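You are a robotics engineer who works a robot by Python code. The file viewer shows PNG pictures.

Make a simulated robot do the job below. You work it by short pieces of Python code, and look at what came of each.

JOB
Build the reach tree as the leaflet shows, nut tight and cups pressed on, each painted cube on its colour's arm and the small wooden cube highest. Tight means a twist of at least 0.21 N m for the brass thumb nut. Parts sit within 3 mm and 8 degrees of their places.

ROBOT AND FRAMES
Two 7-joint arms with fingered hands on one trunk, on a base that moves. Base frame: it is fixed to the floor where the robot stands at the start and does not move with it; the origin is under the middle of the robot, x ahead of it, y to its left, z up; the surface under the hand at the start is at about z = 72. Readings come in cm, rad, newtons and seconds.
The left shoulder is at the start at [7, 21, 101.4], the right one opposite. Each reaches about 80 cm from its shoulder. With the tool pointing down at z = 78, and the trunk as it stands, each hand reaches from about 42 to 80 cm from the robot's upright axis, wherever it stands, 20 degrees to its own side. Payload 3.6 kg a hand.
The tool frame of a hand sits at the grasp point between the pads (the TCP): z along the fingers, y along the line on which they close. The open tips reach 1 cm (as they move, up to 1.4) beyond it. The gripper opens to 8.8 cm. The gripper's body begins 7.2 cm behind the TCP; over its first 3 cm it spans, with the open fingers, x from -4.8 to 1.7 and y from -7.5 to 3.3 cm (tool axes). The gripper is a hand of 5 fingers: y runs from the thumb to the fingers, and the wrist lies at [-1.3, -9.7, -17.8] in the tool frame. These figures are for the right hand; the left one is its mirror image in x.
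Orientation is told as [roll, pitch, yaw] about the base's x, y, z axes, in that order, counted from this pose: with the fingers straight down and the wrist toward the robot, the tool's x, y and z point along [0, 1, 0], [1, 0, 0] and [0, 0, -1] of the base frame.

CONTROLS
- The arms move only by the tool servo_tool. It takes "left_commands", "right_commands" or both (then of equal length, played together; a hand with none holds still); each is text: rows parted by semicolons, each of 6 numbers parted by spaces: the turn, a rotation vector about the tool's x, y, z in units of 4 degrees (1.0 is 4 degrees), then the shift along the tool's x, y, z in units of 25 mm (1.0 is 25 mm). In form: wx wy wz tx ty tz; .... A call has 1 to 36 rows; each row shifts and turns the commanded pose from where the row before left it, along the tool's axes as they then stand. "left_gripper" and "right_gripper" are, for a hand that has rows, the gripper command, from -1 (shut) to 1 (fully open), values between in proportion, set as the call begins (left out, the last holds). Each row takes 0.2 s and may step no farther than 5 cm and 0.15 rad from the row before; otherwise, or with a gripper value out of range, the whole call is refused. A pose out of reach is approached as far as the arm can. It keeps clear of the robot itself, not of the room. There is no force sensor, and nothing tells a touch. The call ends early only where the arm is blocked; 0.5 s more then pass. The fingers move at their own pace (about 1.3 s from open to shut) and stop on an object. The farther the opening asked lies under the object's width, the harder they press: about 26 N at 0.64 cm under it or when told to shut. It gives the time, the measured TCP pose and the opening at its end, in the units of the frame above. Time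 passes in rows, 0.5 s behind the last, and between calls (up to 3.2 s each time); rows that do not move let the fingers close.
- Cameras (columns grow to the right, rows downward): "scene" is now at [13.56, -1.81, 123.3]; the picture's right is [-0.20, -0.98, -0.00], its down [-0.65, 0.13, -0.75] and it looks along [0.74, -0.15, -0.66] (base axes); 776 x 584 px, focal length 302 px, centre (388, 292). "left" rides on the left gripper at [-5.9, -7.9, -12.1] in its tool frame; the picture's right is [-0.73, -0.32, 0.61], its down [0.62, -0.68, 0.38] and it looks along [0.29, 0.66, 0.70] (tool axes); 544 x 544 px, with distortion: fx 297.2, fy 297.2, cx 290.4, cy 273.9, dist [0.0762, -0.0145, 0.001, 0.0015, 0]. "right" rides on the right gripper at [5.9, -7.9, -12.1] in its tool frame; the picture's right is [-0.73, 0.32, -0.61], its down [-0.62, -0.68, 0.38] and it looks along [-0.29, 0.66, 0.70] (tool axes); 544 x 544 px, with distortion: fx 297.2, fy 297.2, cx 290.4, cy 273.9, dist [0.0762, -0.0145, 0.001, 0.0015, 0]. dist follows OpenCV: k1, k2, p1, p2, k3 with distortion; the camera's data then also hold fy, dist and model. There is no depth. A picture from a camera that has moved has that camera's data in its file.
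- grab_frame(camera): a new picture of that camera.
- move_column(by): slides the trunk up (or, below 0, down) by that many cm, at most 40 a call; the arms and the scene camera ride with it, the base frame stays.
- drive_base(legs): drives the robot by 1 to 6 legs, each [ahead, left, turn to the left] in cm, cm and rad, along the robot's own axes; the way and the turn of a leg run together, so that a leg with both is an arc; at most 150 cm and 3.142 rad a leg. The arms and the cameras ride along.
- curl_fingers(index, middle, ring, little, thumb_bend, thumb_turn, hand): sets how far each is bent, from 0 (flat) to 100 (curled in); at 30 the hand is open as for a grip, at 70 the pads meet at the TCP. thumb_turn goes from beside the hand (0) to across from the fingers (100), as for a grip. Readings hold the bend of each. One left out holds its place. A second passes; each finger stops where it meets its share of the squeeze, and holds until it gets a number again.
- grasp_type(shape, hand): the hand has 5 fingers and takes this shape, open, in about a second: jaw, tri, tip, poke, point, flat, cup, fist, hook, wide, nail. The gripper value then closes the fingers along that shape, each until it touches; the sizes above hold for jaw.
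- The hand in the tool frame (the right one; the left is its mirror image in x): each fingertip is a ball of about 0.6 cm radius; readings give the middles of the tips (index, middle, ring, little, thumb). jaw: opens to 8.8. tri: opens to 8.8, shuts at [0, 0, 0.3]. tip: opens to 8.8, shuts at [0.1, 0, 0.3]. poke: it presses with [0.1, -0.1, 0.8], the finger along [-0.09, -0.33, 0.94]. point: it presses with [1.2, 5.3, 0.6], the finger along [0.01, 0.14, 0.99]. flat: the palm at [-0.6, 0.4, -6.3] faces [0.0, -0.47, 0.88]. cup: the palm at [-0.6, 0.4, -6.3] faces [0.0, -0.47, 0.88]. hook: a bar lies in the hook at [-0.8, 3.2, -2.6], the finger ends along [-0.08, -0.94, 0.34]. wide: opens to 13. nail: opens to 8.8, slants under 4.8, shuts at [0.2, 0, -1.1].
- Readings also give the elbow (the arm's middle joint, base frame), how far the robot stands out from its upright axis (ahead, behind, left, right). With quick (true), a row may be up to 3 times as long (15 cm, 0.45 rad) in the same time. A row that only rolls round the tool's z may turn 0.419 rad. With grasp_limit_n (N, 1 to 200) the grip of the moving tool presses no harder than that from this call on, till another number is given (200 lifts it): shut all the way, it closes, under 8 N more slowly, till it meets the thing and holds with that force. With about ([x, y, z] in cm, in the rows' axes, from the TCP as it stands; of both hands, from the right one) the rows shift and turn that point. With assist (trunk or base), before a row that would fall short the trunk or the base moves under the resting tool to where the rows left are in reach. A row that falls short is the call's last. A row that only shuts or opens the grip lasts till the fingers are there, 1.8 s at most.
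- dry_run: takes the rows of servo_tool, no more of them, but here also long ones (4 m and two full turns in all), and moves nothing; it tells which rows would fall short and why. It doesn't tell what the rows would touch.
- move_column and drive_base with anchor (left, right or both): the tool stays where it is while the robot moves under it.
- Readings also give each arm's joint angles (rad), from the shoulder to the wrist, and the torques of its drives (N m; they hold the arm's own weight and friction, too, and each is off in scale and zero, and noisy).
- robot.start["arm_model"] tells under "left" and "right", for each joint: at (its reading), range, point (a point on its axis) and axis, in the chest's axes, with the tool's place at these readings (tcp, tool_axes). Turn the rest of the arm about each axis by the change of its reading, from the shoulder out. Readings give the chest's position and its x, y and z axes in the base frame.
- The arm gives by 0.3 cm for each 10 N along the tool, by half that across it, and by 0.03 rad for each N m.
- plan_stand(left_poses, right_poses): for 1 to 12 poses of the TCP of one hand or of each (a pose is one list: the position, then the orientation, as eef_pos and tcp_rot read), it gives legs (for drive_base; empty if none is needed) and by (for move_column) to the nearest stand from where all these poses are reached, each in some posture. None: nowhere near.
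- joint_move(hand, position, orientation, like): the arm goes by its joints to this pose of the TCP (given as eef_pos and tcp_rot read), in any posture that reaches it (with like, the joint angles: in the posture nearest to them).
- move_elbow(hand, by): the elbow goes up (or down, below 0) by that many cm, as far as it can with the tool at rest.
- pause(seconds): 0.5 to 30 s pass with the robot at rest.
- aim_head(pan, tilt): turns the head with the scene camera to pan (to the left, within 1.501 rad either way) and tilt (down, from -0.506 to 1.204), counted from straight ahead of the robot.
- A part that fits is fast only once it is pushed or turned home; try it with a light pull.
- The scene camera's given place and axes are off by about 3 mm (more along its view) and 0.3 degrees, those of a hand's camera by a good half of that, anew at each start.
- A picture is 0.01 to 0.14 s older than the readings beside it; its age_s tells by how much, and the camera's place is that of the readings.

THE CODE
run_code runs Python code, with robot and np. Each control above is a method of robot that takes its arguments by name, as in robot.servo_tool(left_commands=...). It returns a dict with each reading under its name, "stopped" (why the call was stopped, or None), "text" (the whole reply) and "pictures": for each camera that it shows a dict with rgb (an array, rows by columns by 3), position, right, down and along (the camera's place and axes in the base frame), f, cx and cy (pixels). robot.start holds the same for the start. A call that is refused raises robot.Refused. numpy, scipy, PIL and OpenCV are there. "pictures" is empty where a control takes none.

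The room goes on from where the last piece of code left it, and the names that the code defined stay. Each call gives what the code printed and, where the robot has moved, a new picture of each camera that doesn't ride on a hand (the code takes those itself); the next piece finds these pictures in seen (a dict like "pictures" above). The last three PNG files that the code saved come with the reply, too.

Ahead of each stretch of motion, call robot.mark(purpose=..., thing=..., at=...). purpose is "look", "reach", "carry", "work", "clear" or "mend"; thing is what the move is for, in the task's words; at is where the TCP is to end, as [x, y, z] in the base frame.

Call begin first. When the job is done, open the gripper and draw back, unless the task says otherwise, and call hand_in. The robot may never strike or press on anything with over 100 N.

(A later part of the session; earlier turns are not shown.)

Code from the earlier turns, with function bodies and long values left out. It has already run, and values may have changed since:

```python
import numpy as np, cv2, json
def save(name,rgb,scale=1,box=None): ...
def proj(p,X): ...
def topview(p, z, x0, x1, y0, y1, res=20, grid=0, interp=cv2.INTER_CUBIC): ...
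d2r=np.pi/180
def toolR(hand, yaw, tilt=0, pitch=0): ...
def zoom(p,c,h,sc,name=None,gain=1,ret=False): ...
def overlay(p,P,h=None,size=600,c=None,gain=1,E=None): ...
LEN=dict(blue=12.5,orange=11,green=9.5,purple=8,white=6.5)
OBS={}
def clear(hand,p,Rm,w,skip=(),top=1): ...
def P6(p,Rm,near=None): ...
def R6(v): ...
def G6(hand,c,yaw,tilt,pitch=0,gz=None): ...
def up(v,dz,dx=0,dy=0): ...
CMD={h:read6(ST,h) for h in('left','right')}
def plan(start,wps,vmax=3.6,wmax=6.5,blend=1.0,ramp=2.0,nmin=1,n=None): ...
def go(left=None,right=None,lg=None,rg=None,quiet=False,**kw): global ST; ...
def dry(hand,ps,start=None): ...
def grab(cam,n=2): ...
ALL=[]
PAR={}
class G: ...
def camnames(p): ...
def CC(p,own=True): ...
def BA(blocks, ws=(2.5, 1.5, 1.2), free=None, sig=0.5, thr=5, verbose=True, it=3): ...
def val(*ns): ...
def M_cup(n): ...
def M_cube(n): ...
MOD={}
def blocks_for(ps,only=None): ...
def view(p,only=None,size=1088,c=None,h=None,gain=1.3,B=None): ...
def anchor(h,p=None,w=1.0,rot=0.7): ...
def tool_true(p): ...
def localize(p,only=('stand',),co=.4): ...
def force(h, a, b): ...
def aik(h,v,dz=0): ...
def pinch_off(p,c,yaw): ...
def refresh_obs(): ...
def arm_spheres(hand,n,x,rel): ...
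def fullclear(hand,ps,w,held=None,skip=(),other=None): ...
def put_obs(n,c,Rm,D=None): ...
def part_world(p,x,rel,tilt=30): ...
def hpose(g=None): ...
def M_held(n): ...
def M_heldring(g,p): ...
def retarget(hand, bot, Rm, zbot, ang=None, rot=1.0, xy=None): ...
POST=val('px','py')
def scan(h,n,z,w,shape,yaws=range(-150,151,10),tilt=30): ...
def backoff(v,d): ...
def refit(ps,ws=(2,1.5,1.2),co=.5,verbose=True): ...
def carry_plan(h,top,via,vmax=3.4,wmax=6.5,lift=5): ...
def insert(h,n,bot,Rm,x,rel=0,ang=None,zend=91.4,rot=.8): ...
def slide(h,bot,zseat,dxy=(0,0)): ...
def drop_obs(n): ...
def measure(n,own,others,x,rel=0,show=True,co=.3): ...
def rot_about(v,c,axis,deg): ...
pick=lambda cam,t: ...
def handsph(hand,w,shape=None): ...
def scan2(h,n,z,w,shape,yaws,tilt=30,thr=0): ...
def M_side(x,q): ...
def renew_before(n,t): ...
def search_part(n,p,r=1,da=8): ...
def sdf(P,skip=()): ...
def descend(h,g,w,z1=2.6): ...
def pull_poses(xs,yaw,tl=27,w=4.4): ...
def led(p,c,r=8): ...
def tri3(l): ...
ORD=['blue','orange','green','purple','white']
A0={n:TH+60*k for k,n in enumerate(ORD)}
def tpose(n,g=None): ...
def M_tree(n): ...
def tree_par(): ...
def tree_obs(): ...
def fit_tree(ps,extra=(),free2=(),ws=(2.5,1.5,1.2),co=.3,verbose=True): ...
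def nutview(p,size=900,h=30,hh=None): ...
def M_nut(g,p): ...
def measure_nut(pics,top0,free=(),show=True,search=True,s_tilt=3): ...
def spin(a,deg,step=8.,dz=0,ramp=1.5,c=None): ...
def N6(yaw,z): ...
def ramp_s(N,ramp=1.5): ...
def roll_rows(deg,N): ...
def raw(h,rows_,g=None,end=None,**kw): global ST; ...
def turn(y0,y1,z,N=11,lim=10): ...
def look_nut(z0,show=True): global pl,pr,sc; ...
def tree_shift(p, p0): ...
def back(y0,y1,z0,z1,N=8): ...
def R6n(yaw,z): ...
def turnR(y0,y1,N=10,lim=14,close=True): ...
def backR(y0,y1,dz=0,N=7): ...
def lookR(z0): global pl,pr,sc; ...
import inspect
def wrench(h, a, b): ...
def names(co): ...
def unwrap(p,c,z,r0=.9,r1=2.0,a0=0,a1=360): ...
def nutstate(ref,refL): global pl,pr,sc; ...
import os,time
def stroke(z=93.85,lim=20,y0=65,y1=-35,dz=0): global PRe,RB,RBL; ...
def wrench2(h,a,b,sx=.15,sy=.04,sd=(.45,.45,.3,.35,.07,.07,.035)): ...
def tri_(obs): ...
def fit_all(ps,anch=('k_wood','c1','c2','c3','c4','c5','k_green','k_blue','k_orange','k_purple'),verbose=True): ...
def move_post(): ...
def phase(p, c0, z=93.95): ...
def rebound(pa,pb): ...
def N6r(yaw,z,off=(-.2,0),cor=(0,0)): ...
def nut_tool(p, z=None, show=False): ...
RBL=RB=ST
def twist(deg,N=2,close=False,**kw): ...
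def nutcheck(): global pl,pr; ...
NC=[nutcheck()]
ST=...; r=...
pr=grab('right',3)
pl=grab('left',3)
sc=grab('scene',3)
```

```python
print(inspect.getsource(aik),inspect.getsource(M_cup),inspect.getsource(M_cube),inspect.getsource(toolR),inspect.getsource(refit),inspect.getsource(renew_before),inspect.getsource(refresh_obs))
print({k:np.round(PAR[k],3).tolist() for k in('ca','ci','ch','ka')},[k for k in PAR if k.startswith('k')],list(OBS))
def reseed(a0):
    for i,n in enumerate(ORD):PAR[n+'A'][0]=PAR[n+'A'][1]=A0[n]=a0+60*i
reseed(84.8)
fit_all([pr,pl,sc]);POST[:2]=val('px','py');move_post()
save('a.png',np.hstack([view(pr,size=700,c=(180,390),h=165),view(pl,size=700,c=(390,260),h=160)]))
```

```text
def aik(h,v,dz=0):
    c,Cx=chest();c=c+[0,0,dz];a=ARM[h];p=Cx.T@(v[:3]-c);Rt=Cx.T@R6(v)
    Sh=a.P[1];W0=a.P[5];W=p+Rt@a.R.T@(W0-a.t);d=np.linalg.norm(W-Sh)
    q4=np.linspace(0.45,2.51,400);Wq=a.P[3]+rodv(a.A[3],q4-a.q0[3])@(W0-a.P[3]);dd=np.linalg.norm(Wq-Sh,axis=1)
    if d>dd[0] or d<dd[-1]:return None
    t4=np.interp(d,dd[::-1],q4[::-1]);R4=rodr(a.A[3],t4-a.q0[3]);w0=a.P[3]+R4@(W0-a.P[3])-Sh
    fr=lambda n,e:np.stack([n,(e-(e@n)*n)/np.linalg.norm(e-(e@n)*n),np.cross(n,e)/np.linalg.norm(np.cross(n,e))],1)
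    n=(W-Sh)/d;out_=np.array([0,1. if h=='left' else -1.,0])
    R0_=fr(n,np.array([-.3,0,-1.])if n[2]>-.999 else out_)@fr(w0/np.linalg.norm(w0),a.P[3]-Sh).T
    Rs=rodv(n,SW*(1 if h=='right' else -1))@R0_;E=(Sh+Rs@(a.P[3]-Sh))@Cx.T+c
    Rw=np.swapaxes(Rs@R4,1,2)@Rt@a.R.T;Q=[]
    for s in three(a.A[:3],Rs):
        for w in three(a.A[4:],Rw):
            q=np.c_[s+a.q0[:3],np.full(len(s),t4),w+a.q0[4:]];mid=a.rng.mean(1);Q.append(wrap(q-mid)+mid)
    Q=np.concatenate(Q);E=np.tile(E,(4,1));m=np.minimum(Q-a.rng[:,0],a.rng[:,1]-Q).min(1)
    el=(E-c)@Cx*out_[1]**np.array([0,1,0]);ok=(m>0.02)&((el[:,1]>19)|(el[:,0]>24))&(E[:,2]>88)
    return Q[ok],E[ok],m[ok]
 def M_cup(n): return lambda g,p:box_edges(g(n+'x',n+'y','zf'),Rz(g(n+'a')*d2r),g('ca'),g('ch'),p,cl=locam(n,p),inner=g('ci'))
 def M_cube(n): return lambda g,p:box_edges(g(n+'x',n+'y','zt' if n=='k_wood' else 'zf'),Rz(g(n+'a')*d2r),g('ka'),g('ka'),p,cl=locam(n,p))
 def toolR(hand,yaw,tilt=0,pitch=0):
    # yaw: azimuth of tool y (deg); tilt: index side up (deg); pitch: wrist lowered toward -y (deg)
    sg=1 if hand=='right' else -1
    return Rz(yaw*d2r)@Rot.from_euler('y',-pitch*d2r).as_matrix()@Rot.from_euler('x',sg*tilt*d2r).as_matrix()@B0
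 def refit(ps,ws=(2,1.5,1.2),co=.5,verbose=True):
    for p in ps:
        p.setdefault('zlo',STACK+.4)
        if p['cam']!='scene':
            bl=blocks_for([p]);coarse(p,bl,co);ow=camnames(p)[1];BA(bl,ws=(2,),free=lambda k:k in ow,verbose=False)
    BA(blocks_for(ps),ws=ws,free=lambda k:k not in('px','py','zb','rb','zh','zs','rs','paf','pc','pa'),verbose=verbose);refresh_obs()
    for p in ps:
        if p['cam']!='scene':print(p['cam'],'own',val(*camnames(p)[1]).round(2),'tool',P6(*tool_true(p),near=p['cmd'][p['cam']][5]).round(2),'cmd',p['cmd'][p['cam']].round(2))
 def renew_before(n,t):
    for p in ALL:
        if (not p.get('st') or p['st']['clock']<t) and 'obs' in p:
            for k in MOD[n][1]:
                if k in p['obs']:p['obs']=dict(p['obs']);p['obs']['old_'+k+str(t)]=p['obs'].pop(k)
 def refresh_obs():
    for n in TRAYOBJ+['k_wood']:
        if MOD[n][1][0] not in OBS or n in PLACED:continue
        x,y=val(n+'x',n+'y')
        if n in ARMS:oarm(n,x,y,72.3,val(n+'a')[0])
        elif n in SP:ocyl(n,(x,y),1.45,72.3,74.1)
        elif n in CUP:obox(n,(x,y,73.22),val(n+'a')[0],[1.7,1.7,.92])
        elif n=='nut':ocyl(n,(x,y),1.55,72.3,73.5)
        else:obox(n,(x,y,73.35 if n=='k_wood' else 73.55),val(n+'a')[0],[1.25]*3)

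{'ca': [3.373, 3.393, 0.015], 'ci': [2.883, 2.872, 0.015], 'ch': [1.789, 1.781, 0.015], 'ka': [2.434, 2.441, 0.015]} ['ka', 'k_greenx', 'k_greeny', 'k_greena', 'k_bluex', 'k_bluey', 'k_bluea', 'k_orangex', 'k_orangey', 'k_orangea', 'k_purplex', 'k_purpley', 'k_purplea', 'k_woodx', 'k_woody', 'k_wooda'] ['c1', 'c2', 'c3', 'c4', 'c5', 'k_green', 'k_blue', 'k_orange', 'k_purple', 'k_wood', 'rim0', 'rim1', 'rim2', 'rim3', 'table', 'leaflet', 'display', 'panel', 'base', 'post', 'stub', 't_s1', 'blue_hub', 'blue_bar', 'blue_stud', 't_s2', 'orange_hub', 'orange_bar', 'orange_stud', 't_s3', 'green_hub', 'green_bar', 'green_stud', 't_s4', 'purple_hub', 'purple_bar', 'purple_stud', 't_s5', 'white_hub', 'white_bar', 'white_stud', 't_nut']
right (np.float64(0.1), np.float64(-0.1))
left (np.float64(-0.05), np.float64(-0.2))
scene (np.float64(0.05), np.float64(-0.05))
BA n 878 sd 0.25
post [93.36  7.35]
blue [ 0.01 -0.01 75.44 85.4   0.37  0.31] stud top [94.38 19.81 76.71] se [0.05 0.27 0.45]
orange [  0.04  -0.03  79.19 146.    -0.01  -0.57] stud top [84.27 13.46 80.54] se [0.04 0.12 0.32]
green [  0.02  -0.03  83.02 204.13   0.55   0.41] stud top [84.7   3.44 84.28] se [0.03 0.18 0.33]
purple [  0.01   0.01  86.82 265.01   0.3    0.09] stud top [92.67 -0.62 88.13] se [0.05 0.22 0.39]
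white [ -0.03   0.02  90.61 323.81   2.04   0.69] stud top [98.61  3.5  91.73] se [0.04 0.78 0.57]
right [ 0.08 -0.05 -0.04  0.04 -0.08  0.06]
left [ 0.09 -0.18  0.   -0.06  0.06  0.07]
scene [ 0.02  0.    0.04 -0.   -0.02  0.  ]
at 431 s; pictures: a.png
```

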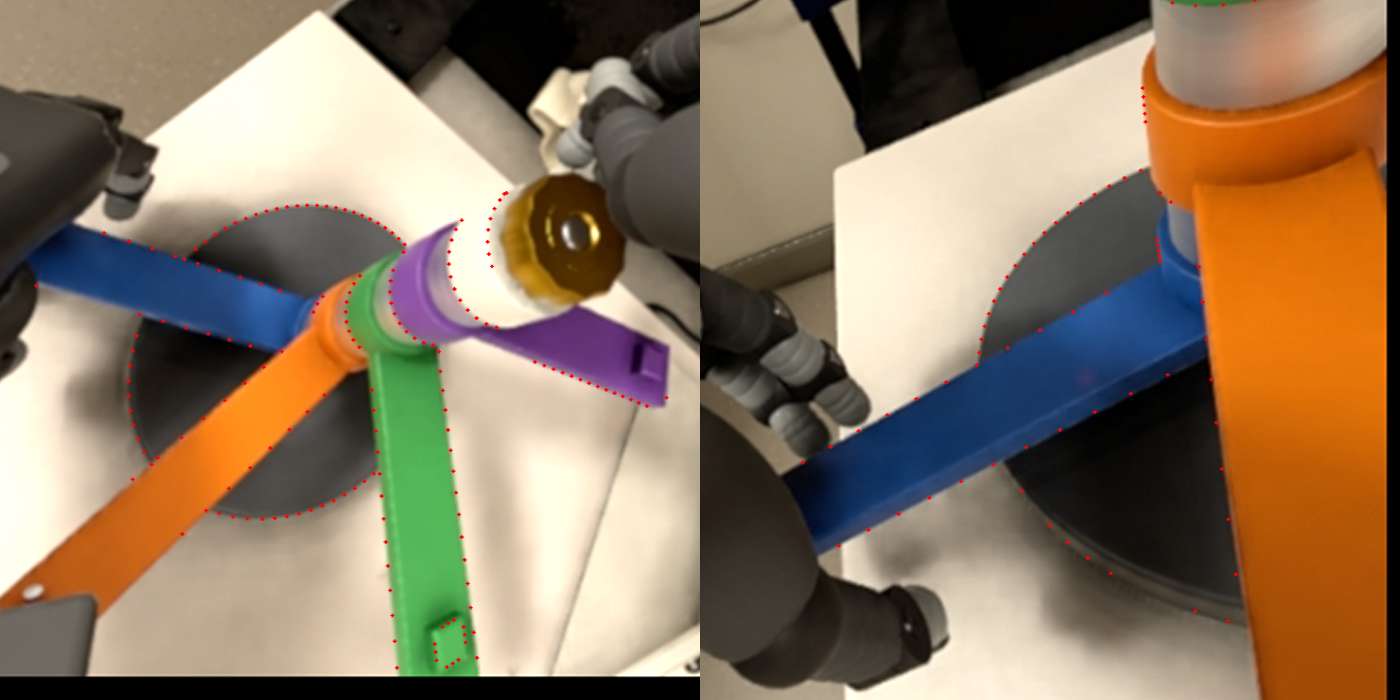

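```python
def seat(n):
    c,Rm=tpose(n);return c+Rm@[LEN[n],0,.7]
def marg(h,v,dz=0):
    o=aik(h,v,dz)
    return -1 if o is None or not len(o[2]) else round(float(o[2].max()),2)
for h in('left','right'):
    for n in['c1','c2','c3','c4','c5']:
        a=val(n+'a')[0];s=''
        for yaw in(a-90,a,a+90):
            for tilt in(0,8,15,22):
                v=G6(h,(*val(n+'x',n+'y'),73.45),yaw,tilt);m=marg(h,v)
                if m>.05:c=clear(h,v[:3],R6(v),5.0,skip=(n,'table'));s+=f' {yaw:.0f}/{tilt}:m{m},c{c[0]}({c[1][:5]})'
        print(h,n,s)
for h in('left','right'):
    for n in ORD:
        a=(val(n+'A')[0]+45)%90-45;s=''
        for yaw in(a-90,a,a+90):
            for tilt in(0,8,15,22):
                v=G6(h,seat(n)+[0,0,1.1],yaw,tilt);m=min(marg(h,v),marg(h,up(v,3)))
                if m>.05:c=clear(h,v[:3],R6(v),5.0,skip=(n+'_bar',n+'_stud'));s+=f' {yaw:.0f}/{tilt}:m{m},c{c[0]}({c[1][:7]})'
        print(h,n,s)
```

```text
left c1  -63/0:m0.53,c0.04(rim2) -63/8:m0.54,c0.04(rim2) -63/15:m0.54,c0.05(rim2) -63/22:m0.53,c0.05(rim2) 27/8:m0.06,c-0.39(rim2) 27/15:m0.11,c-0.47(rim2) 27/22:m0.14,c-0.55(rim2)
left c2  -87/0:m0.62,c-0.36(rim2) -87/8:m0.6,c-0.36(rim2) -87/15:m0.57,c-0.36(rim2) -87/22:m0.53,c-0.36(rim2) 3/0:m0.12,c-0.14(c1) 3/8:m0.18,c-0.02(c1) 3/15:m0.24,c0.04(c1) 3/22:m0.27,c0.08(c1)
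left c3  -57/0:m0.3,c-0.37(rim1) -57/8:m0.32,c-0.37(rim1) -57/15:m0.36,c-0.37(rim1) -57/22:m0.4,c-0.37(rim1)
left c4  -101/0:m0.31,c1.48(rim1) -101/8:m0.3,c1.47(rim1) -101/15:m0.28,c1.47(rim1) -101/22:m0.26,c1.46(rim1)
left c5 
right c1  -63/0:m0.08,c0.04(rim2) -63/8:m0.06,c0.04(rim2) 27/0:m0.4,c-0.29(rim2) 27/8:m0.44,c-0.24(rim2) 27/15:m0.49,c-0.29(rim2) 27/22:m0.55,c-0.2(rim2) 117/0:m0.56,c-0.23(rim2) 117/8:m0.45,c-0.3(rim2) 117/15:m0.36,c-0.35(rim2) 117/22:m0.25,c-0.36(rim2)
right c2  -87/0:m0.08,c-0.36(rim2) -87/8:m0.07,c-0.36(rim2) 3/0:m0.12,c-0.17(c1) 3/8:m0.22,c-0.33(c1) 3/15:m0.23,c-0.46(c1) 3/22:m0.25,c-0.55(c1) 93/0:m0.54,c-0.29(rim2) 93/8:m0.64,c-0.39(rim2) 93/15:m0.63,c-0.47(rim2) 93/22:m0.56,c-0.55(rim2)
right c3  -57/0:m0.08,c-0.37(rim1) 33/15:m0.06,c-0.11(rim2) 33/22:m0.1,c-0.14(rim2) 123/0:m0.33,c-0.34(rim1) 123/8:m0.42,c-0.35(rim1) 123/15:m0.5,c-0.31(rim1) 123/22:m0.52,c-0.2(rim1)
right c4  79/0:m0.06,c0.91(rim1) 79/8:m0.11,c0.94(rim1) 79/15:m0.18,c0.97(rim1) 79/22:m0.25,c1.02(rim1)
right c5  -53/0:m0.25,c-0.28(rim0) -53/8:m0.24,c-0.3(rim0) -53/15:m0.25,c-0.36(rim0) -53/22:m0.28,c-0.42(rim0) 37/0:m0.59,c-0.11(rim0) 37/8:m0.69,c-0.15(rim0) 37/15:m0.79,c-0.17(rim0) 37/22:m0.74,c-0.17(rim0) 127/0:m0.15,c-0.38(rim0) 127/8:m0.15,c-0.38(rim0) 127/15:m0.15,c-0.38(rim0) 127/22:m0.13,c-0.38(rim0)
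left blue  -5/0:m0.69,c4.14(table) -5/8:m0.76,c4.2(table) -5/15:m0.82,c4.12(table) -5/22:m0.87,c4.04(table) 85/15:m0.16,c-0.5(t_nut) 85/22:m0.18,c0.08(white_h)
left orange  -34/0:m0.7,c3.47(green_b) -34/8:m0.76,c3.73(green_b) -34/15:m0.77,c3.92(green_b) -34/22:m0.77,c4.1(green_b) 56/0:m0.16,c5.26(green_b) 56/8:m0.2,c5.54(green_b) 56/15:m0.2,c5.73(green_b) 56/22:m0.21,c5.9(green_b)
left green  -66/0:m0.71,c2.67(purple_) -66/8:m0.64,c1.93(white_h) -66/15:m0.55,c1.02(white_h) -66/22:m0.48,c0.18(white_h) 24/0:m0.29,c2.36(purple_) 24/8:m0.33,c2.59(purple_) 24/15:m0.37,c2.66(purple_) 24/22:m0.41,c2.7(purple_)
left purple  -5/0:m0.42,c1.73(white_b) -5/8:m0.51,c1.0(white_b) -5/15:m0.57,c0.34(white_b) -5/22:m0.63,c-0.65(t_nut)
left white  -36/0:m0.37,c0.2(t_nut) 54/15:m0.13,c0.68(t_nut) 54/22:m0.25,c0.05(t_nut)
right blue 
right orange  -34/0:m0.1,c3.42(green_b) -34/8:m0.18,c3.14(green_b) -34/15:m0.24,c2.89(green_b) -34/22:m0.28,c2.45(green_b) 56/0:m0.61,c4.51(purple_) 56/8:m0.61,c3.38(purple_) 56/15:m0.61,c2.43(purple_) 56/22:m0.59,c1.55(purple_)
right green  -66/0:m0.06,c3.74(purple_) -66/8:m0.11,c4.12(purple_) -66/15:m0.14,c4.31(purple_) -66/22:m0.15,c4.49(purple_) 24/0:m0.55,c2.32(purple_) 24/8:m0.62,c2.05(purple_) 24/15:m0.69,c1.81(purple_) 24/22:m0.76,c1.58(purple_) 114/0:m0.31,c3.06(white_h) 114/8:m0.1,c1.93(white_h)
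right purple  -5/0:m0.41,c2.22(white_b) -5/8:m0.5,c2.55(white_b) -5/15:m0.55,c2.74(white_b) -5/22:m0.63,c2.91(white_b) 85/0:m0.4,c0.97(white_b)
right white  -36/8:m0.28,c0.21(t_nut) -36/15:m0.35,c0.24(t_nut) -36/22:m0.4,c0.28(t_nut) 54/0:m0.49,c4.24(white_h)
at 431 s; pictures: none, as the robot has not moved
```

```python
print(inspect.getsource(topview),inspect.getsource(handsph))
for k in('rim0','rim1','rim2','rim3','c1','c2','c3','c4','c5','leaflet'):o=OBS[k];print(k,o[1].round(2),round(np.degrees(np.arctan2(o[2][1,0],o[2][0,0])),1),np.round(o[3],2))
cand=[p for p in ALL if p['cam']=='scene' and p.get('st') and p['st']['clock']>360]
print([(p['id'],p['st']['clock']) for p in cand])
```

```text
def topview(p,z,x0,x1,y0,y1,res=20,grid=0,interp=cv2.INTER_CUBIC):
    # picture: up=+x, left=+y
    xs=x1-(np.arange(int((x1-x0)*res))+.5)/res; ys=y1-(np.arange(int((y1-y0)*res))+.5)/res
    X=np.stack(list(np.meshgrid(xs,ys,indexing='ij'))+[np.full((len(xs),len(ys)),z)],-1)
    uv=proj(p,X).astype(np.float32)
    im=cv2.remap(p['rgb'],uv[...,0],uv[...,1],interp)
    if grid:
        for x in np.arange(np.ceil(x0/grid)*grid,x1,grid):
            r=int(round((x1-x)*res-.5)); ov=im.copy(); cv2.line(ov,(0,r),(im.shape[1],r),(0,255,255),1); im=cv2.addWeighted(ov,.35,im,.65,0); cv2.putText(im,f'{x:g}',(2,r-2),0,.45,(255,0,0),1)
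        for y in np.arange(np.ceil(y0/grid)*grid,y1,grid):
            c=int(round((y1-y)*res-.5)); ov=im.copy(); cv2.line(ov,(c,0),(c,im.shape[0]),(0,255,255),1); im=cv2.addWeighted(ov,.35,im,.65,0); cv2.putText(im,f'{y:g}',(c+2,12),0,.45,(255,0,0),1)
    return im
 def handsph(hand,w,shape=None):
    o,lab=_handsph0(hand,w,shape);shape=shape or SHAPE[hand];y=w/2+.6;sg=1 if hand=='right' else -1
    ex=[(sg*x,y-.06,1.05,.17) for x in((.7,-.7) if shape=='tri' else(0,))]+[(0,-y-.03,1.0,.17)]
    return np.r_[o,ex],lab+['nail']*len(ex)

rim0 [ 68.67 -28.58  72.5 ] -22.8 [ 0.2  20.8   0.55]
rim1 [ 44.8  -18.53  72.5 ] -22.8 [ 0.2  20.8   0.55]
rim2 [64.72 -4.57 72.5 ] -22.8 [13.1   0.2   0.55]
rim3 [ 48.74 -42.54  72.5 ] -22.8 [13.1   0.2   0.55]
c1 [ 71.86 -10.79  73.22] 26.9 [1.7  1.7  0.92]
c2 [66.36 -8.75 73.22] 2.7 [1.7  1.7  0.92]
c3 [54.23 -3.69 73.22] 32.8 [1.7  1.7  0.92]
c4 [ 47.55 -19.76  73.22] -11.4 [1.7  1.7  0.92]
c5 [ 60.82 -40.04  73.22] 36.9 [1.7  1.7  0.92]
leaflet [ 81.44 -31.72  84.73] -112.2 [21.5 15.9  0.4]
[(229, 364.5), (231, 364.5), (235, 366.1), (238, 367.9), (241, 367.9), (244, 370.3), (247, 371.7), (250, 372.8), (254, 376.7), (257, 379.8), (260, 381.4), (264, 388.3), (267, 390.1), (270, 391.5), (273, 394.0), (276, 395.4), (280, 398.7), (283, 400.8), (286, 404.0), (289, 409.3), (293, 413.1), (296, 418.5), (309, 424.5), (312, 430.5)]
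at 431 s; pictures: none, as the robot has not moved
```

```python
p=ALL[286];im=topview(CC(p),73.0,38,82,-50,4,res=20,grid=5)
def tv(P):P=np.atleast_2d(P);return np.c_[(4-P[:,1])*20,(82-P[:,0])*20].round().astype(np.int32)
im=(im*1.4).clip(0,255).astype(np.uint8).copy()
for k in OBS:
    o=OBS[k]
    if o[0]=='b' and (k[0] in 'ckr'):
        cs=[o[1]+o[2]@(np.array(o[3])*[a,b,0]) for a,b in((1,1),(1,-1),(-1,-1),(-1,1))];cv2.polylines(im,[tv(np.array(cs))],True,(255,255,0),1);cv2.putText(im,k,tuple(tv(o[1])[0]),0,.5,(255,80,80),1)
save('a.png',im)
```

```text
at 431 s; pictures: a.png
```

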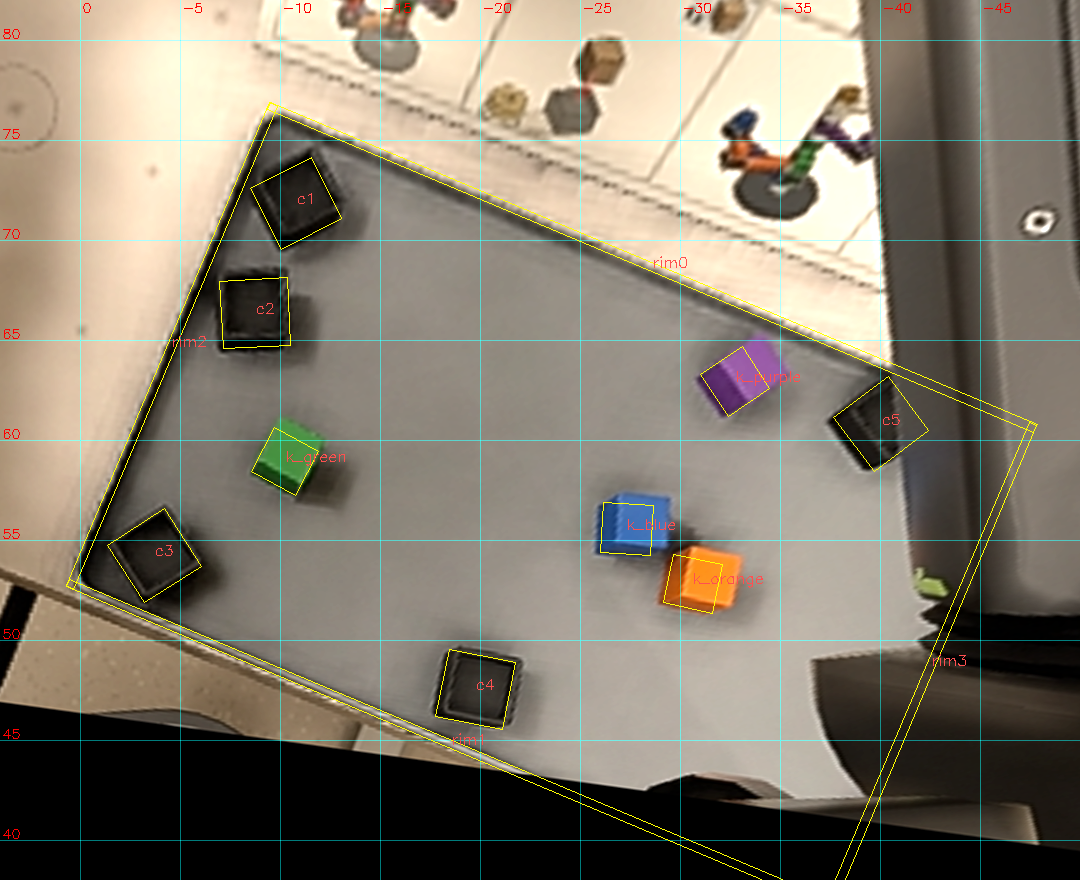

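```python
def Gc(h,n,yaw,tilt,z,ox=0,oy=0):
    # grip pose over tray part n; ox across, oy along the closing line (cm)
    a=yaw*d2r;c=val(n+'x',n+'y')+ox*np.array([-np.sin(a),np.cos(a)])+oy*np.array([np.cos(a),np.sin(a)])
    return G6(h,(*c,z),yaw,tilt)
def bestgrip(h,n,yaw0,tilts=(0,),zs=(73.55,),gone=(),oxs=(-.5,-.25,0,.25,.5),dys=(-6,0,6),ws=(4.1,4.4,4.7,5.0),top=3):
    out=[]
    for tilt in tilts:
      for z in zs:
        for dy in dys:
          if marg(h,Gc(h,n,yaw0+dy,tilt,z))<.08:continue
          for w in ws:
            o,lab=handsph(h,w);k=o[:,2]>-3.5;o=o[k];lab=[l for l,kk in zip(lab,k) if kk]
            for ox in oxs:
              for oy in(-.3,-.15,0,.15,.3):
                v=Gc(h,n,yaw0+dy,tilt,z,ox,oy);P_=v[:3]+o[:,:3]@R6(v).T;D=sdf(P_,tuple(gone)+('table',))
                m=min((float((d-o[:,3]).min()),kk) for kk,d in D.items());out.append((round(m[0]-.1*abs(ox)-.005*abs(dy),2),round(m[0],2),m[1],dict(yaw=round(yaw0+dy),tilt=tilt,z=z,w=w,ox=ox,oy=oy)))
    out.sort(key=lambda u:-u[0]);return out[:top]
t0=time.time()
for h,n,y,tl,gone in(('left','c3',-57,0,()),('left','c1',-63,0,()),('left','c2',3,8,('c1',)),('left','c2',3,8,()),('left','c2',-87,0,()),('right','c5',37,0,()),('right','c1',27,0,('c2',)),('right','c1',117,0,()),('right','c3',33,22,()),('right','c3',123,0,()),('right','c2',3,8,('c1',)),('right','c2',93,0,())):
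    print(h,n,y,gone,bestgrip(h,n,y,(tl,),gone=gone,top=2))
print(time.time()-t0)
```

```text
left c3 -57 () [(0.19, 0.27, 'rim2', {'yaw': -63, 'tilt': 0, 'z': 73.55, 'w': 4.1, 'ox': 0.5, 'oy': 0}), (0.19, 0.27, 'rim2', {'yaw': -63, 'tilt': 0, 'z': 73.55, 'w': 4.4, 'ox': 0.5, 'oy': 0.15})]
left c1 -63 () [(0.52, 0.6, 'c1', {'yaw': -57, 'tilt': 0, 'z': 73.55, 'w': 5.0, 'ox': -0.5, 'oy': -0.15}), (0.49, 0.57, 'c1', {'yaw': -57, 'tilt': 0, 'z': 73.55, 'w': 4.7, 'ox': -0.5, 'oy': 0})]
left c2 3 ('c1',) [(0.74, 0.79, 'c2', {'yaw': 3, 'tilt': 8, 'z': 73.55, 'w': 5.0, 'ox': -0.5, 'oy': 0}), (0.68, 0.71, 'c2', {'yaw': -3, 'tilt': 8, 'z': 73.55, 'w': 5.0, 'ox': 0, 'oy': 0})]
left c2 3 () [(0.34, 0.37, 'rim2', {'yaw': 9, 'tilt': 8, 'z': 73.55, 'w': 4.4, 'ox': 0, 'oy': 0}), (0.34, 0.37, 'rim2', {'yaw': 9, 'tilt': 8, 'z': 73.55, 'w': 4.7, 'ox': 0, 'oy': -0.15})]
left c2 -87 () [(0.19, 0.27, 'c2', {'yaw': -81, 'tilt': 0, 'z': 73.55, 'w': 4.1, 'ox': -0.5, 'oy': 0}), (0.19, 0.27, 'c2', {'yaw': -81, 'tilt': 0, 'z': 73.55, 'w': 4.4, 'ox': -0.5, 'oy': 0.15})]
right c5 37 () [(0.49, 0.57, 'rim0', {'yaw': 43, 'tilt': 0, 'z': 73.55, 'w': 5.0, 'ox': 0.5, 'oy': 0}), (0.45, 0.53, 'c5', {'yaw': 43, 'tilt': 0, 'z': 73.55, 'w': 4.7, 'ox': 0.5, 'oy': 0.15})]
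right c1 27 ('c2',) [(0.14, 0.19, 'c1', {'yaw': 27, 'tilt': 0, 'z': 73.55, 'w': 4.1, 'ox': -0.5, 'oy': -0.15}), (0.14, 0.19, 'c1', {'yaw': 27, 'tilt': 0, 'z': 73.55, 'w': 4.4, 'ox': -0.5, 'oy': -0.3})]
right c1 117 () [(0.29, 0.34, 'c1', {'yaw': 117, 'tilt': 0, 'z': 73.55, 'w': 4.1, 'ox': 0.5, 'oy': 0}), (0.29, 0.34, 'c1', {'yaw': 117, 'tilt': 0, 'z': 73.55, 'w': 4.4, 'ox': 0.5, 'oy': -0.15})]
right c3 33 () [(0.29, 0.34, 'c3', {'yaw': 33, 'tilt': 22, 'z': 73.55, 'w': 4.1, 'ox': -0.5, 'oy': 0}), (0.29, 0.34, 'c3', {'yaw': 33, 'tilt': 22, 'z': 73.55, 'w': 4.4, 'ox': -0.5, 'oy': -0.15})]
right c3 123 () [(0.01, 0.06, 'rim1', {'yaw': 123, 'tilt': 0, 'z': 73.55, 'w': 4.1, 'ox': -0.5, 'oy': -0.15}), (0.01, 0.04, 'c3', {'yaw': 123, 'tilt': 0, 'z': 73.55, 'w': 4.1, 'ox': -0.25, 'oy': -0.3})]
right c2 3 ('c1',) [(0.74, 0.79, 'c2', {'yaw': 3, 'tilt': 8, 'z': 73.55, 'w': 5.0, 'ox': -0.5, 'oy': 0}), (0.7, 0.72, 'rim2', {'yaw': 3, 'tilt': 8, 'z': 73.55, 'w': 5.0, 'ox': -0.25, 'oy': 0})]
right c2 93 () [(0.1, 0.15, 'rim2', {'yaw': 93, 'tilt': 0, 'z': 73.55, 'w': 4.1, 'ox': 0.5, 'oy': -0.15}), (0.1, 0.15, 'rim2', {'yaw': 93, 'tilt': 0, 'z': 73.55, 'w': 4.4, 'ox': 0.5, 'oy': -0.3})]
7.88132905960083
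at 431 s; pictures: none, as the robot has not moved
```

```python
gL=Gc('left','c1',-60,0,73.55,-.35,0);gR=Gc('right','c4',78.6,11,73.47)
print(clear('left',gL[:3],R6(gL),4.7,top=3),clear('right',gR[:3],R6(gR),5.2,top=3),marg('right',gR),marg('right',up(gR,3)))
aL=up(CMD['left'],3.2);aR=up(CMD['right'],3.0)
p1L=plan(CMD['left'],[aL],n=4,ramp=1.5);p1R=plan(CMD['right'],[aR],n=4,ramp=1.5)
preL=up(gL,3.2);preR=up(gR,3.2)
wL=[np.r_[91,20.5,84,-8,0,-8],np.r_[80,19,86,-4,0,-25],np.r_[73,2,84,0,0,-48],up(preL,2.2,0,1.5),preL]
wR=[np.r_[88,3,99,3,0,-5],np.r_[72,-8,95,8,0,25],np.r_[54,-18,85,11,0,65],up(preR,2.2,1,0),preR]
pR=plan(aR,wR,vmax=3.4,wmax=6.5,ramp=2.5);pL=plan(aL,wL,n=len(pR)+2,ramp=2.5);pR+=[pR[-1]]*2
print(len(pR),fullclear('left',p1L+pL,4.7,other=p1R+pR),fullclear('right',p1R+pR,5.2,other=p1L+pL))
print(dry('left',p1L+pL),dry('right',p1R+pR))
print(max(np.linalg.norm(a[:3]-b[:3]) for a,b in zip(pL[1:],pL)),max(np.linalg.norm(a[:3]-b[:3]) for a,b in zip(pR[1:],pR)))
```

```text
[(0.53, 'table', 'nail'), (0.54, 'rim2', 'thumb'), (0.62, 'c1', 'thumb')] [(0.33, 'table', 'nail'), (0.89, 'c4', 'index'), (0.94, 'rim1', 'index')] 0.14 0.06
23 [(0.76, 'blue_bar', 'index', 0), (1.29, 'blue_stud', 'curled', 0), (2.03, 'c1', 'nail', 26), (2.51, 'c2', 'thumb', 26), (2.78, 'table', 'nail', 0)] [(1.05, 't_nut', 'index', 0), (1.29, 'white_hub', 'thumb', 0), (1.7, 'white_bar', 'nail', 0), (2.03, 'c4', 'nail', 24), (2.19, 'post', 'thumb', 0)]
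every row is in reach right hand would fall short: row 18, 19, 20, 21, 22 (row 18: joint 4 at its end (1 is at the shoulder); short by 3.4 cm and 0.105 rad; another posture of the arm reaches the last pose; with assist the robot looks for a place from which the rows are in reach)
2.503814417951812 3.283959640248042
at 431 s; pictures: scene
```

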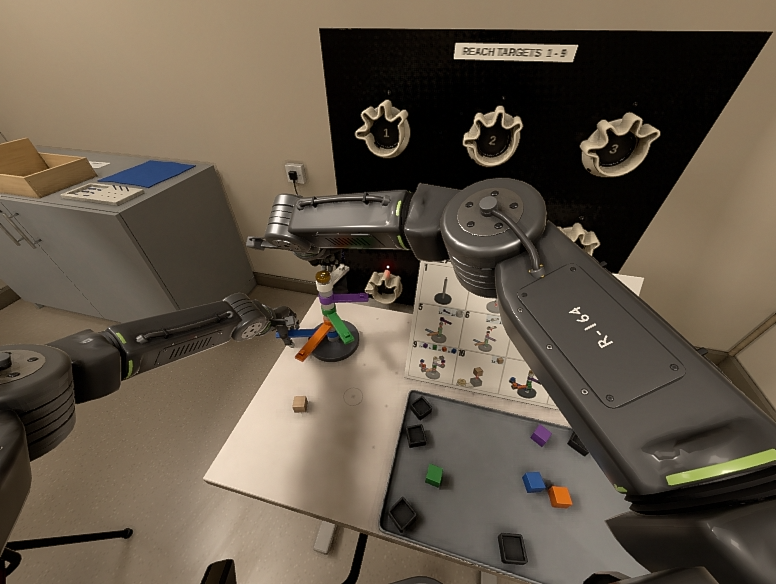

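```python
gR=Gc('right','c4',78.6,14,73.47);preR=up(gR,2.9)
wR=[np.r_[88,3,99,3,0,-5],np.r_[74,-10,91,9,0,28],np.r_[58,-19,80.5,14,0,66],up(preR,1.0,2.5,0),preR]
pR=plan(aR,wR,vmax=3.4,wmax=6.5,ramp=2.5);pL=plan(aL,wL,n=len(pR)+2,ramp=2.5);pR+=[pR[-1]]*2
print(len(pR),fullclear('right',p1R+pR,5.2,other=p1L+pL),[marg('right',v) for v in pR[10:]])
print(dry('right',p1R+pR+[gR]))
```

```text
23 [(1.05, 't_nut', 'index', 0), (1.29, 'white_hub', 'thumb', 0), (1.7, 'white_bar', 'nail', 0), (1.79, 'c4', 'nail', 24), (2.19, 'post', 'thumb', 0)] [0.22, 0.19, 0.17, 0.17, 0.17, 0.18, 0.16, 0.14, 0.11, 0.09, 0.09, 0.09, 0.09]
every row is in reach
at 431 s; pictures: scene
```

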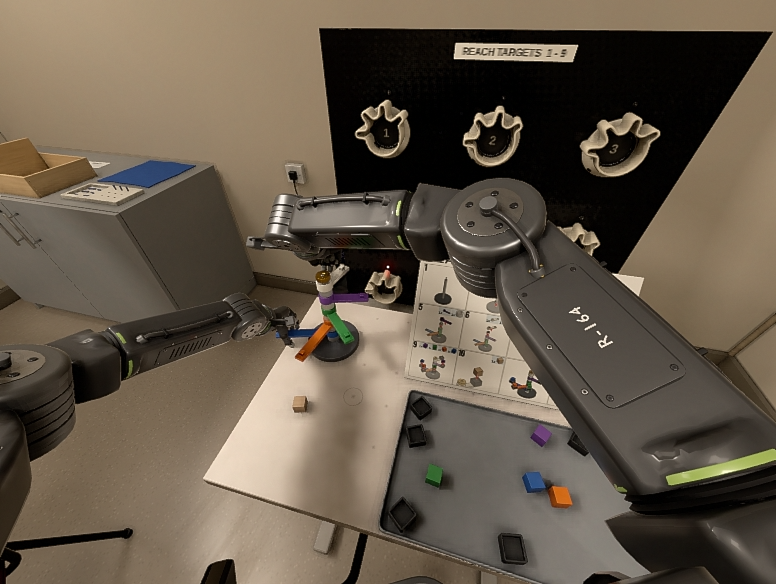

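```python
robot.mark(purpose='clear',thing='brass thumb nut',at=aR[:3].tolist())
go(left=p1L,right=p1R,quiet=True);print(ST['right_bend'],ST['right_fingertips'])
robot.mark(purpose='reach',thing='cups',at=gR[:3].tolist())
go(left=pL,right=pR,lg=4.7,rg=5.2);print(ST['right_bend'],ST['right_fingertips'],ST['left_fingertips'],ST['right_shape'])
pr=grab('right',3);pl=grab('left',3);sc=grab('scene',3)
save('a.png',np.hstack([pr['rgb'],pl['rgb']]))
```

```text
TEXT ["left joints allow a turn about the tool's z of: [0.175, -1.222]", "right joints allow a turn about the tool's z of: [0.349, -1.745]"]
[53.0, 50.0, 100.0, 100.0, 87.0, 100.0] [[0.33, 2.37, 0.37], [-0.95, 2.83, 0.32], [-2.26, -0.23, -5.62], [-3.07, -0.41, -5.92], [1.17, 3.07, -1.87]]
TEXT ["left joints allow a turn about the tool's z of: [0.175, -1.396]", "right joints allow a turn about the tool's z of: [0.175, -3.142]"]
left at [ 71.59 -11.17  77.14   0.11  -0.11 -59.76] err [ 0.03 -0.21  0.09  0.11 -0.11  0.24] open 4.56 
   q [1.442, 0.072, -1.977, 1.614, 0.908, -0.639, 0.819] elbow [63.52, 24.45, 107.05]
right at [ 47.83 -20.06  76.7   13.69   0.    78.72] err [ 0.21 -0.28  0.04 -0.31  0.    0.12] open 5.06 
   q [1.407, 1.684, -2.283, 2.435, 1.593, -0.597, -0.815] elbow [36.45, -50.0, 110.31]
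stopped None t 437.6 chest [28.11, 1.3, 112.13]
[46.0, 46.0, 95.0, 96.0, 49.0, 100.0] [[0.71, 3.2, 0.34], [-0.7, 3.15, 0.35], [-2.1, -0.66, -4.68], [-3.09, -0.74, -5.18], [0.07, -3.32, 0.24]] [[-0.77, 2.88, 0.36], [0.7, 2.91, 0.3], [2.11, -0.57, -4.6], [3.14, -0.66, -5.18], [-0.07, -3.03, 0.23]] tri
at 438 s; pictures: scene, a.png
```

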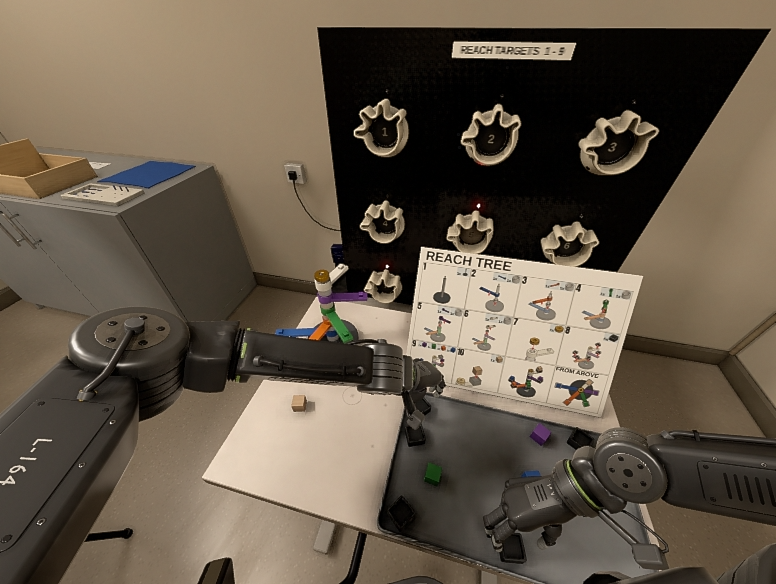

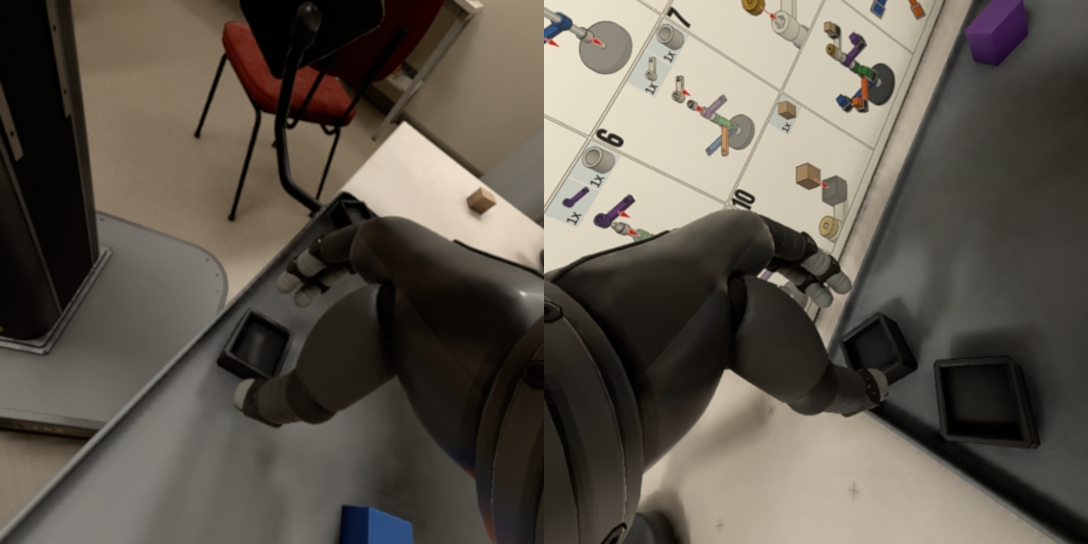

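```python
TRAYP=['c1','c2','c3','c4','c5','k_green','k_blue','k_orange','k_purple','k_wood']
def loc_tray(p):
    localize(p,[n for n in TRAYP if n in OBS],co=.5)
loc_tray(pl);loc_tray(pr)
BA(blocks_for([pl,pr,sc],[n for n in TRAYP if n in OBS]),ws=(1.5,1.2),free=lambda k:k in camnames(pl)[1]+camnames(pr)[1]+camnames(sc)[1])
save('a.png',np.hstack([view(pr,size=700,c=(265,345),h=70,gain=2),view(pl,size=700,c=(390,370),h=115,gain=2)]))
for h,p,n in(('left',pl,'c1'),('right',pr,'c4')):print(h,P6(*tool_true(p),near=CMD[h][5]).round(2),CMD[h].round(2),pinch_off(p,[*val(n+'x',n+'y'),73.5],CMD[h][5]),val(n+'a'))
```

```text
loc n 70 sd 0.31 own [ 0.05 -0.09 -0.08 -0.08 -0.08 -0.03] tool [ 71.39 -11.25  77.13   0.09  -0.13 -59.8 ] cmd [ 71.56 -10.96  77.05   0.     0.   -60.  ]
loc n 79 sd 0.3 own [-0.08 -0.11 -0.05 -0.13 -0.2   0.01] tool [ 47.81 -19.98  76.65  13.58  -0.27  78.68] cmd [ 47.62 -19.78  76.66  14.     0.    78.6 ]
BA n 292 sd 0.291
left [ 71.39 -11.24  77.12   0.08  -0.13 -59.8 ] [ 71.56 -10.96  77.05   0.     0.   -60.  ] [-0.16  0.64 -3.32] [26.93647834]
right [ 47.81 -19.98  76.65  13.58  -0.27  78.68] [ 47.62 -19.78  76.66  14.     0.    78.6 ] [ 0.16  0.23 -2.86] [-11.4383872]
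at 438 s; pictures: a.png
```

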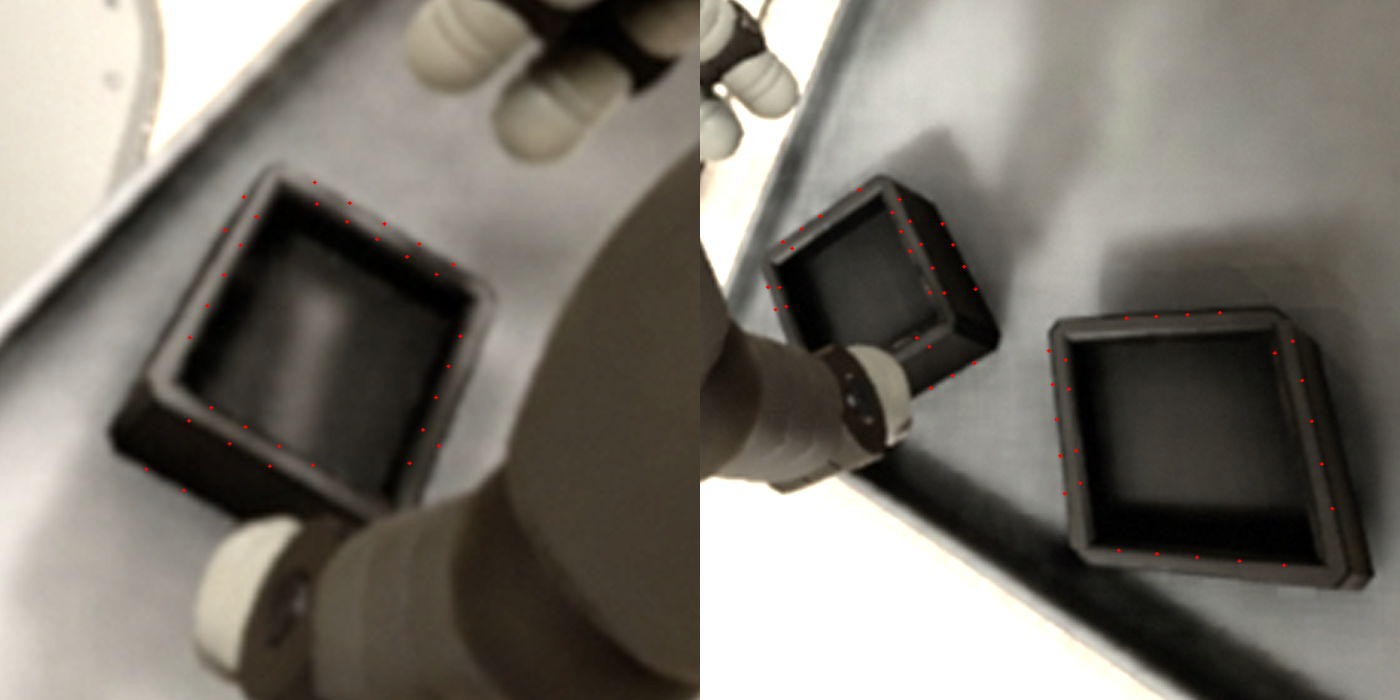

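```python
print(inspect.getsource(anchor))
anchor('left',pl);anchor('right',pr);print(CMD)
def desc(h,g):
    a=CMD[h];d=a[2]-g[2]
    mid=g.copy();mid[2]=g[2]+d*.6
    return [a*.45+mid*.55,mid,up(g,d*.36),up(g,d*.15),up(g,d*.03),g]
ref=ST
go(left=desc('left',gL),right=desc('right',gR))
print(force('left',ref,ST),force('right',ref,ST))
pr=grab('right',3);pl=grab('left',3);loc_tray(pl);loc_tray(pr)
save('a.png',np.hstack([view(pr,size=700,c=(280,325),h=70,gain=2),view(pl,size=700,c=(320,340),h=80,gain=2)]))
for h,p,n in(('left',pl,'c1'),('right',pr,'c4')):print(h,pinch_off(p,[*val(n+'x',n+'y'),73.5],CMD[h][5]))
```

```text
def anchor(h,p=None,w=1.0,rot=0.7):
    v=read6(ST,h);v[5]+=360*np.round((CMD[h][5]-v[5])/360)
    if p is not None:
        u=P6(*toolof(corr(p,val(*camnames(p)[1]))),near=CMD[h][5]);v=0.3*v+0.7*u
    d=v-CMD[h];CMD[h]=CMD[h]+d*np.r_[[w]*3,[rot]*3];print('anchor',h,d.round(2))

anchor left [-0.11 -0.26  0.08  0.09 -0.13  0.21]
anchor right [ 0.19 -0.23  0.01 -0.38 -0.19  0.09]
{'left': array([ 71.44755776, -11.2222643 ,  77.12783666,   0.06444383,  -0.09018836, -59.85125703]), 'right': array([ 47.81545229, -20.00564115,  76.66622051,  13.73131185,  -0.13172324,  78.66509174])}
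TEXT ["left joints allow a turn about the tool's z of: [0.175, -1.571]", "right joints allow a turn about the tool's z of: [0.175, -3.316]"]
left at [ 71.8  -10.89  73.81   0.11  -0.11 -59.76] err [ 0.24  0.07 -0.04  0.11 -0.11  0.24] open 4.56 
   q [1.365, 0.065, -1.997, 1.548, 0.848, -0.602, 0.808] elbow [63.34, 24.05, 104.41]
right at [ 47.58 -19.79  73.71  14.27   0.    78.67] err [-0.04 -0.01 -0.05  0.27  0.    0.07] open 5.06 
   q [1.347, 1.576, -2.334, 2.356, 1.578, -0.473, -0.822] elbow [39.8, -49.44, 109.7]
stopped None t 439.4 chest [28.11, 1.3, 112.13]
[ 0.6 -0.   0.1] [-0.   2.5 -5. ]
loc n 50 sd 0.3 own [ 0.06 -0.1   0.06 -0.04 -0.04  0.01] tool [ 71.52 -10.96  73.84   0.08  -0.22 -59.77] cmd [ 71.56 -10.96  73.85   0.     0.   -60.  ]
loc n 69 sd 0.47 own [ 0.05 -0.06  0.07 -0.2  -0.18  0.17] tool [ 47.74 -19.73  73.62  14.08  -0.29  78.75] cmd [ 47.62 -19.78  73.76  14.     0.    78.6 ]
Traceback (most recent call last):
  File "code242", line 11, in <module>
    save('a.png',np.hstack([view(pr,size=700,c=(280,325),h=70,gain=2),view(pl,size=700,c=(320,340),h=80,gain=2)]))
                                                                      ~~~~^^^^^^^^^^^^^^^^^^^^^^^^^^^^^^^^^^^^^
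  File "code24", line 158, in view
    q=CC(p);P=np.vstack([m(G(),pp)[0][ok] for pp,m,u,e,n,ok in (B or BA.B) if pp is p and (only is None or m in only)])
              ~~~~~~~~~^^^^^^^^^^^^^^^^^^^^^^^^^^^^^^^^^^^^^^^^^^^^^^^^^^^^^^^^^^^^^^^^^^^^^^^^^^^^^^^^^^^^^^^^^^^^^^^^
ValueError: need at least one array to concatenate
at 439 s; pictures: scene
```

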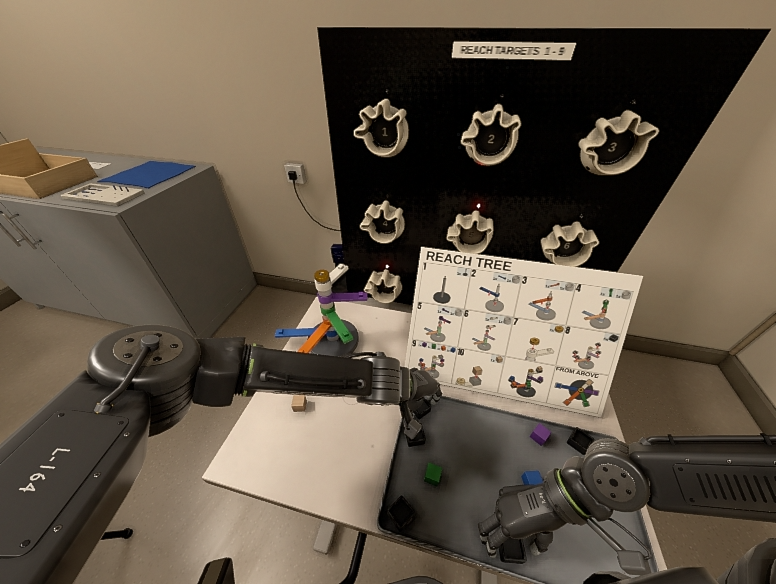

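```python
def cupview(p,n,size=600,h=70,gain=2):
    q=CC(p);P_=MOD[n][0](G(),p)[0];c_=proj(q,np.r_[val(n+'x',n+'y'),73.4]);return overlay(q,P_,size=size,c=c_,h=h,gain=gain)
save('a.png',np.hstack([cupview(pr,'c4'),cupview(pl,'c1')]))
for h,p,n in(('left',pl,'c1'),('right',pr,'c4')):print(h,pinch_off(p,[*val(n+'x',n+'y'),73.5],CMD[h][5]))
```

```text
left [ 0.02  0.38 -0.04]
right [-0.07  0.11  0.17]
at 439 s; pictures: a.png
```

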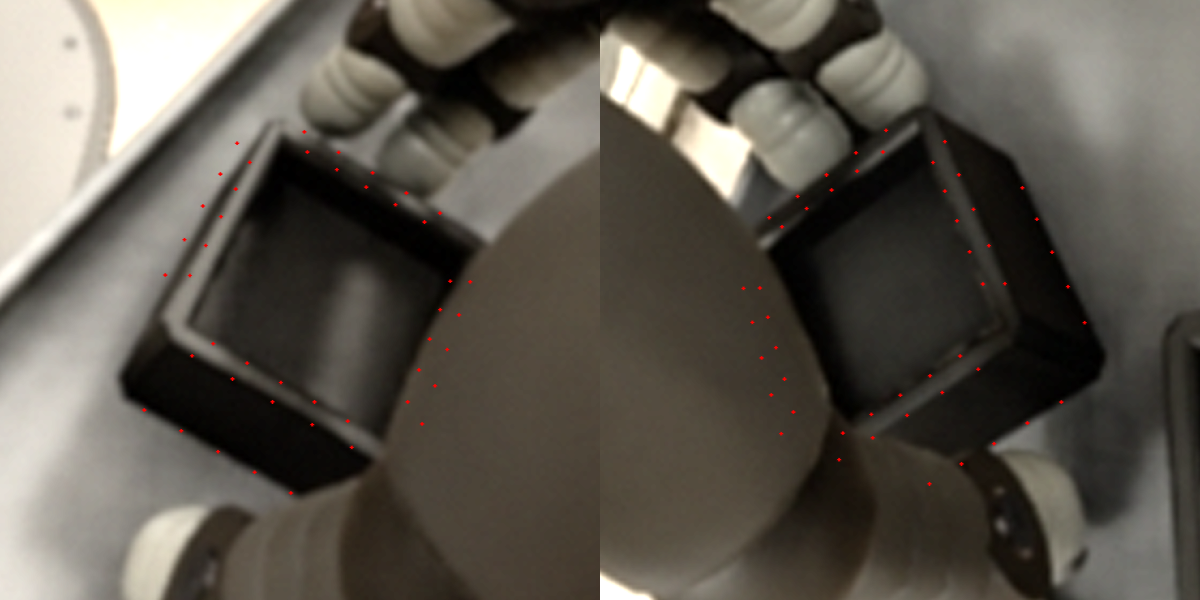

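```python
go(left=[CMD['left'].copy()],right=[CMD['right'].copy()],lg=0,rg=0,grasp_limit_n=11,quiet=True)
print(ST['left_opening'],ST['left_fingertips'],ST['right_opening'],ST['right_fingertips'],ST['clock'])
pr=grab('right',4);pl=grab('left',4);sc=grab('scene',3)
save('a.png',np.hstack([cupview(pr,'c4',gain=2.5),cupview(pl,'c1',gain=2.5)]))
```

```text
TEXT ["left joints allow a turn about the tool's z of: [0.175, -1.571]", "right joints allow a turn about the tool's z of: [0.175, -3.316]"]
2.84 [[-0.75, 1.89, 0.31], [0.83, 1.97, 0.29], [2.13, -0.62, -5.06], [3.0, -0.64, -5.62], [0.0, -2.19, 0.13]] 2.92 [[0.66, 1.97, 0.34], [-0.77, 2.04, 0.36], [-2.14, -0.6, -5.11], [-3.03, -0.67, -5.59], [-0.01, -2.15, 0.21]] 441.3
at 441 s; pictures: scene, a.png
```

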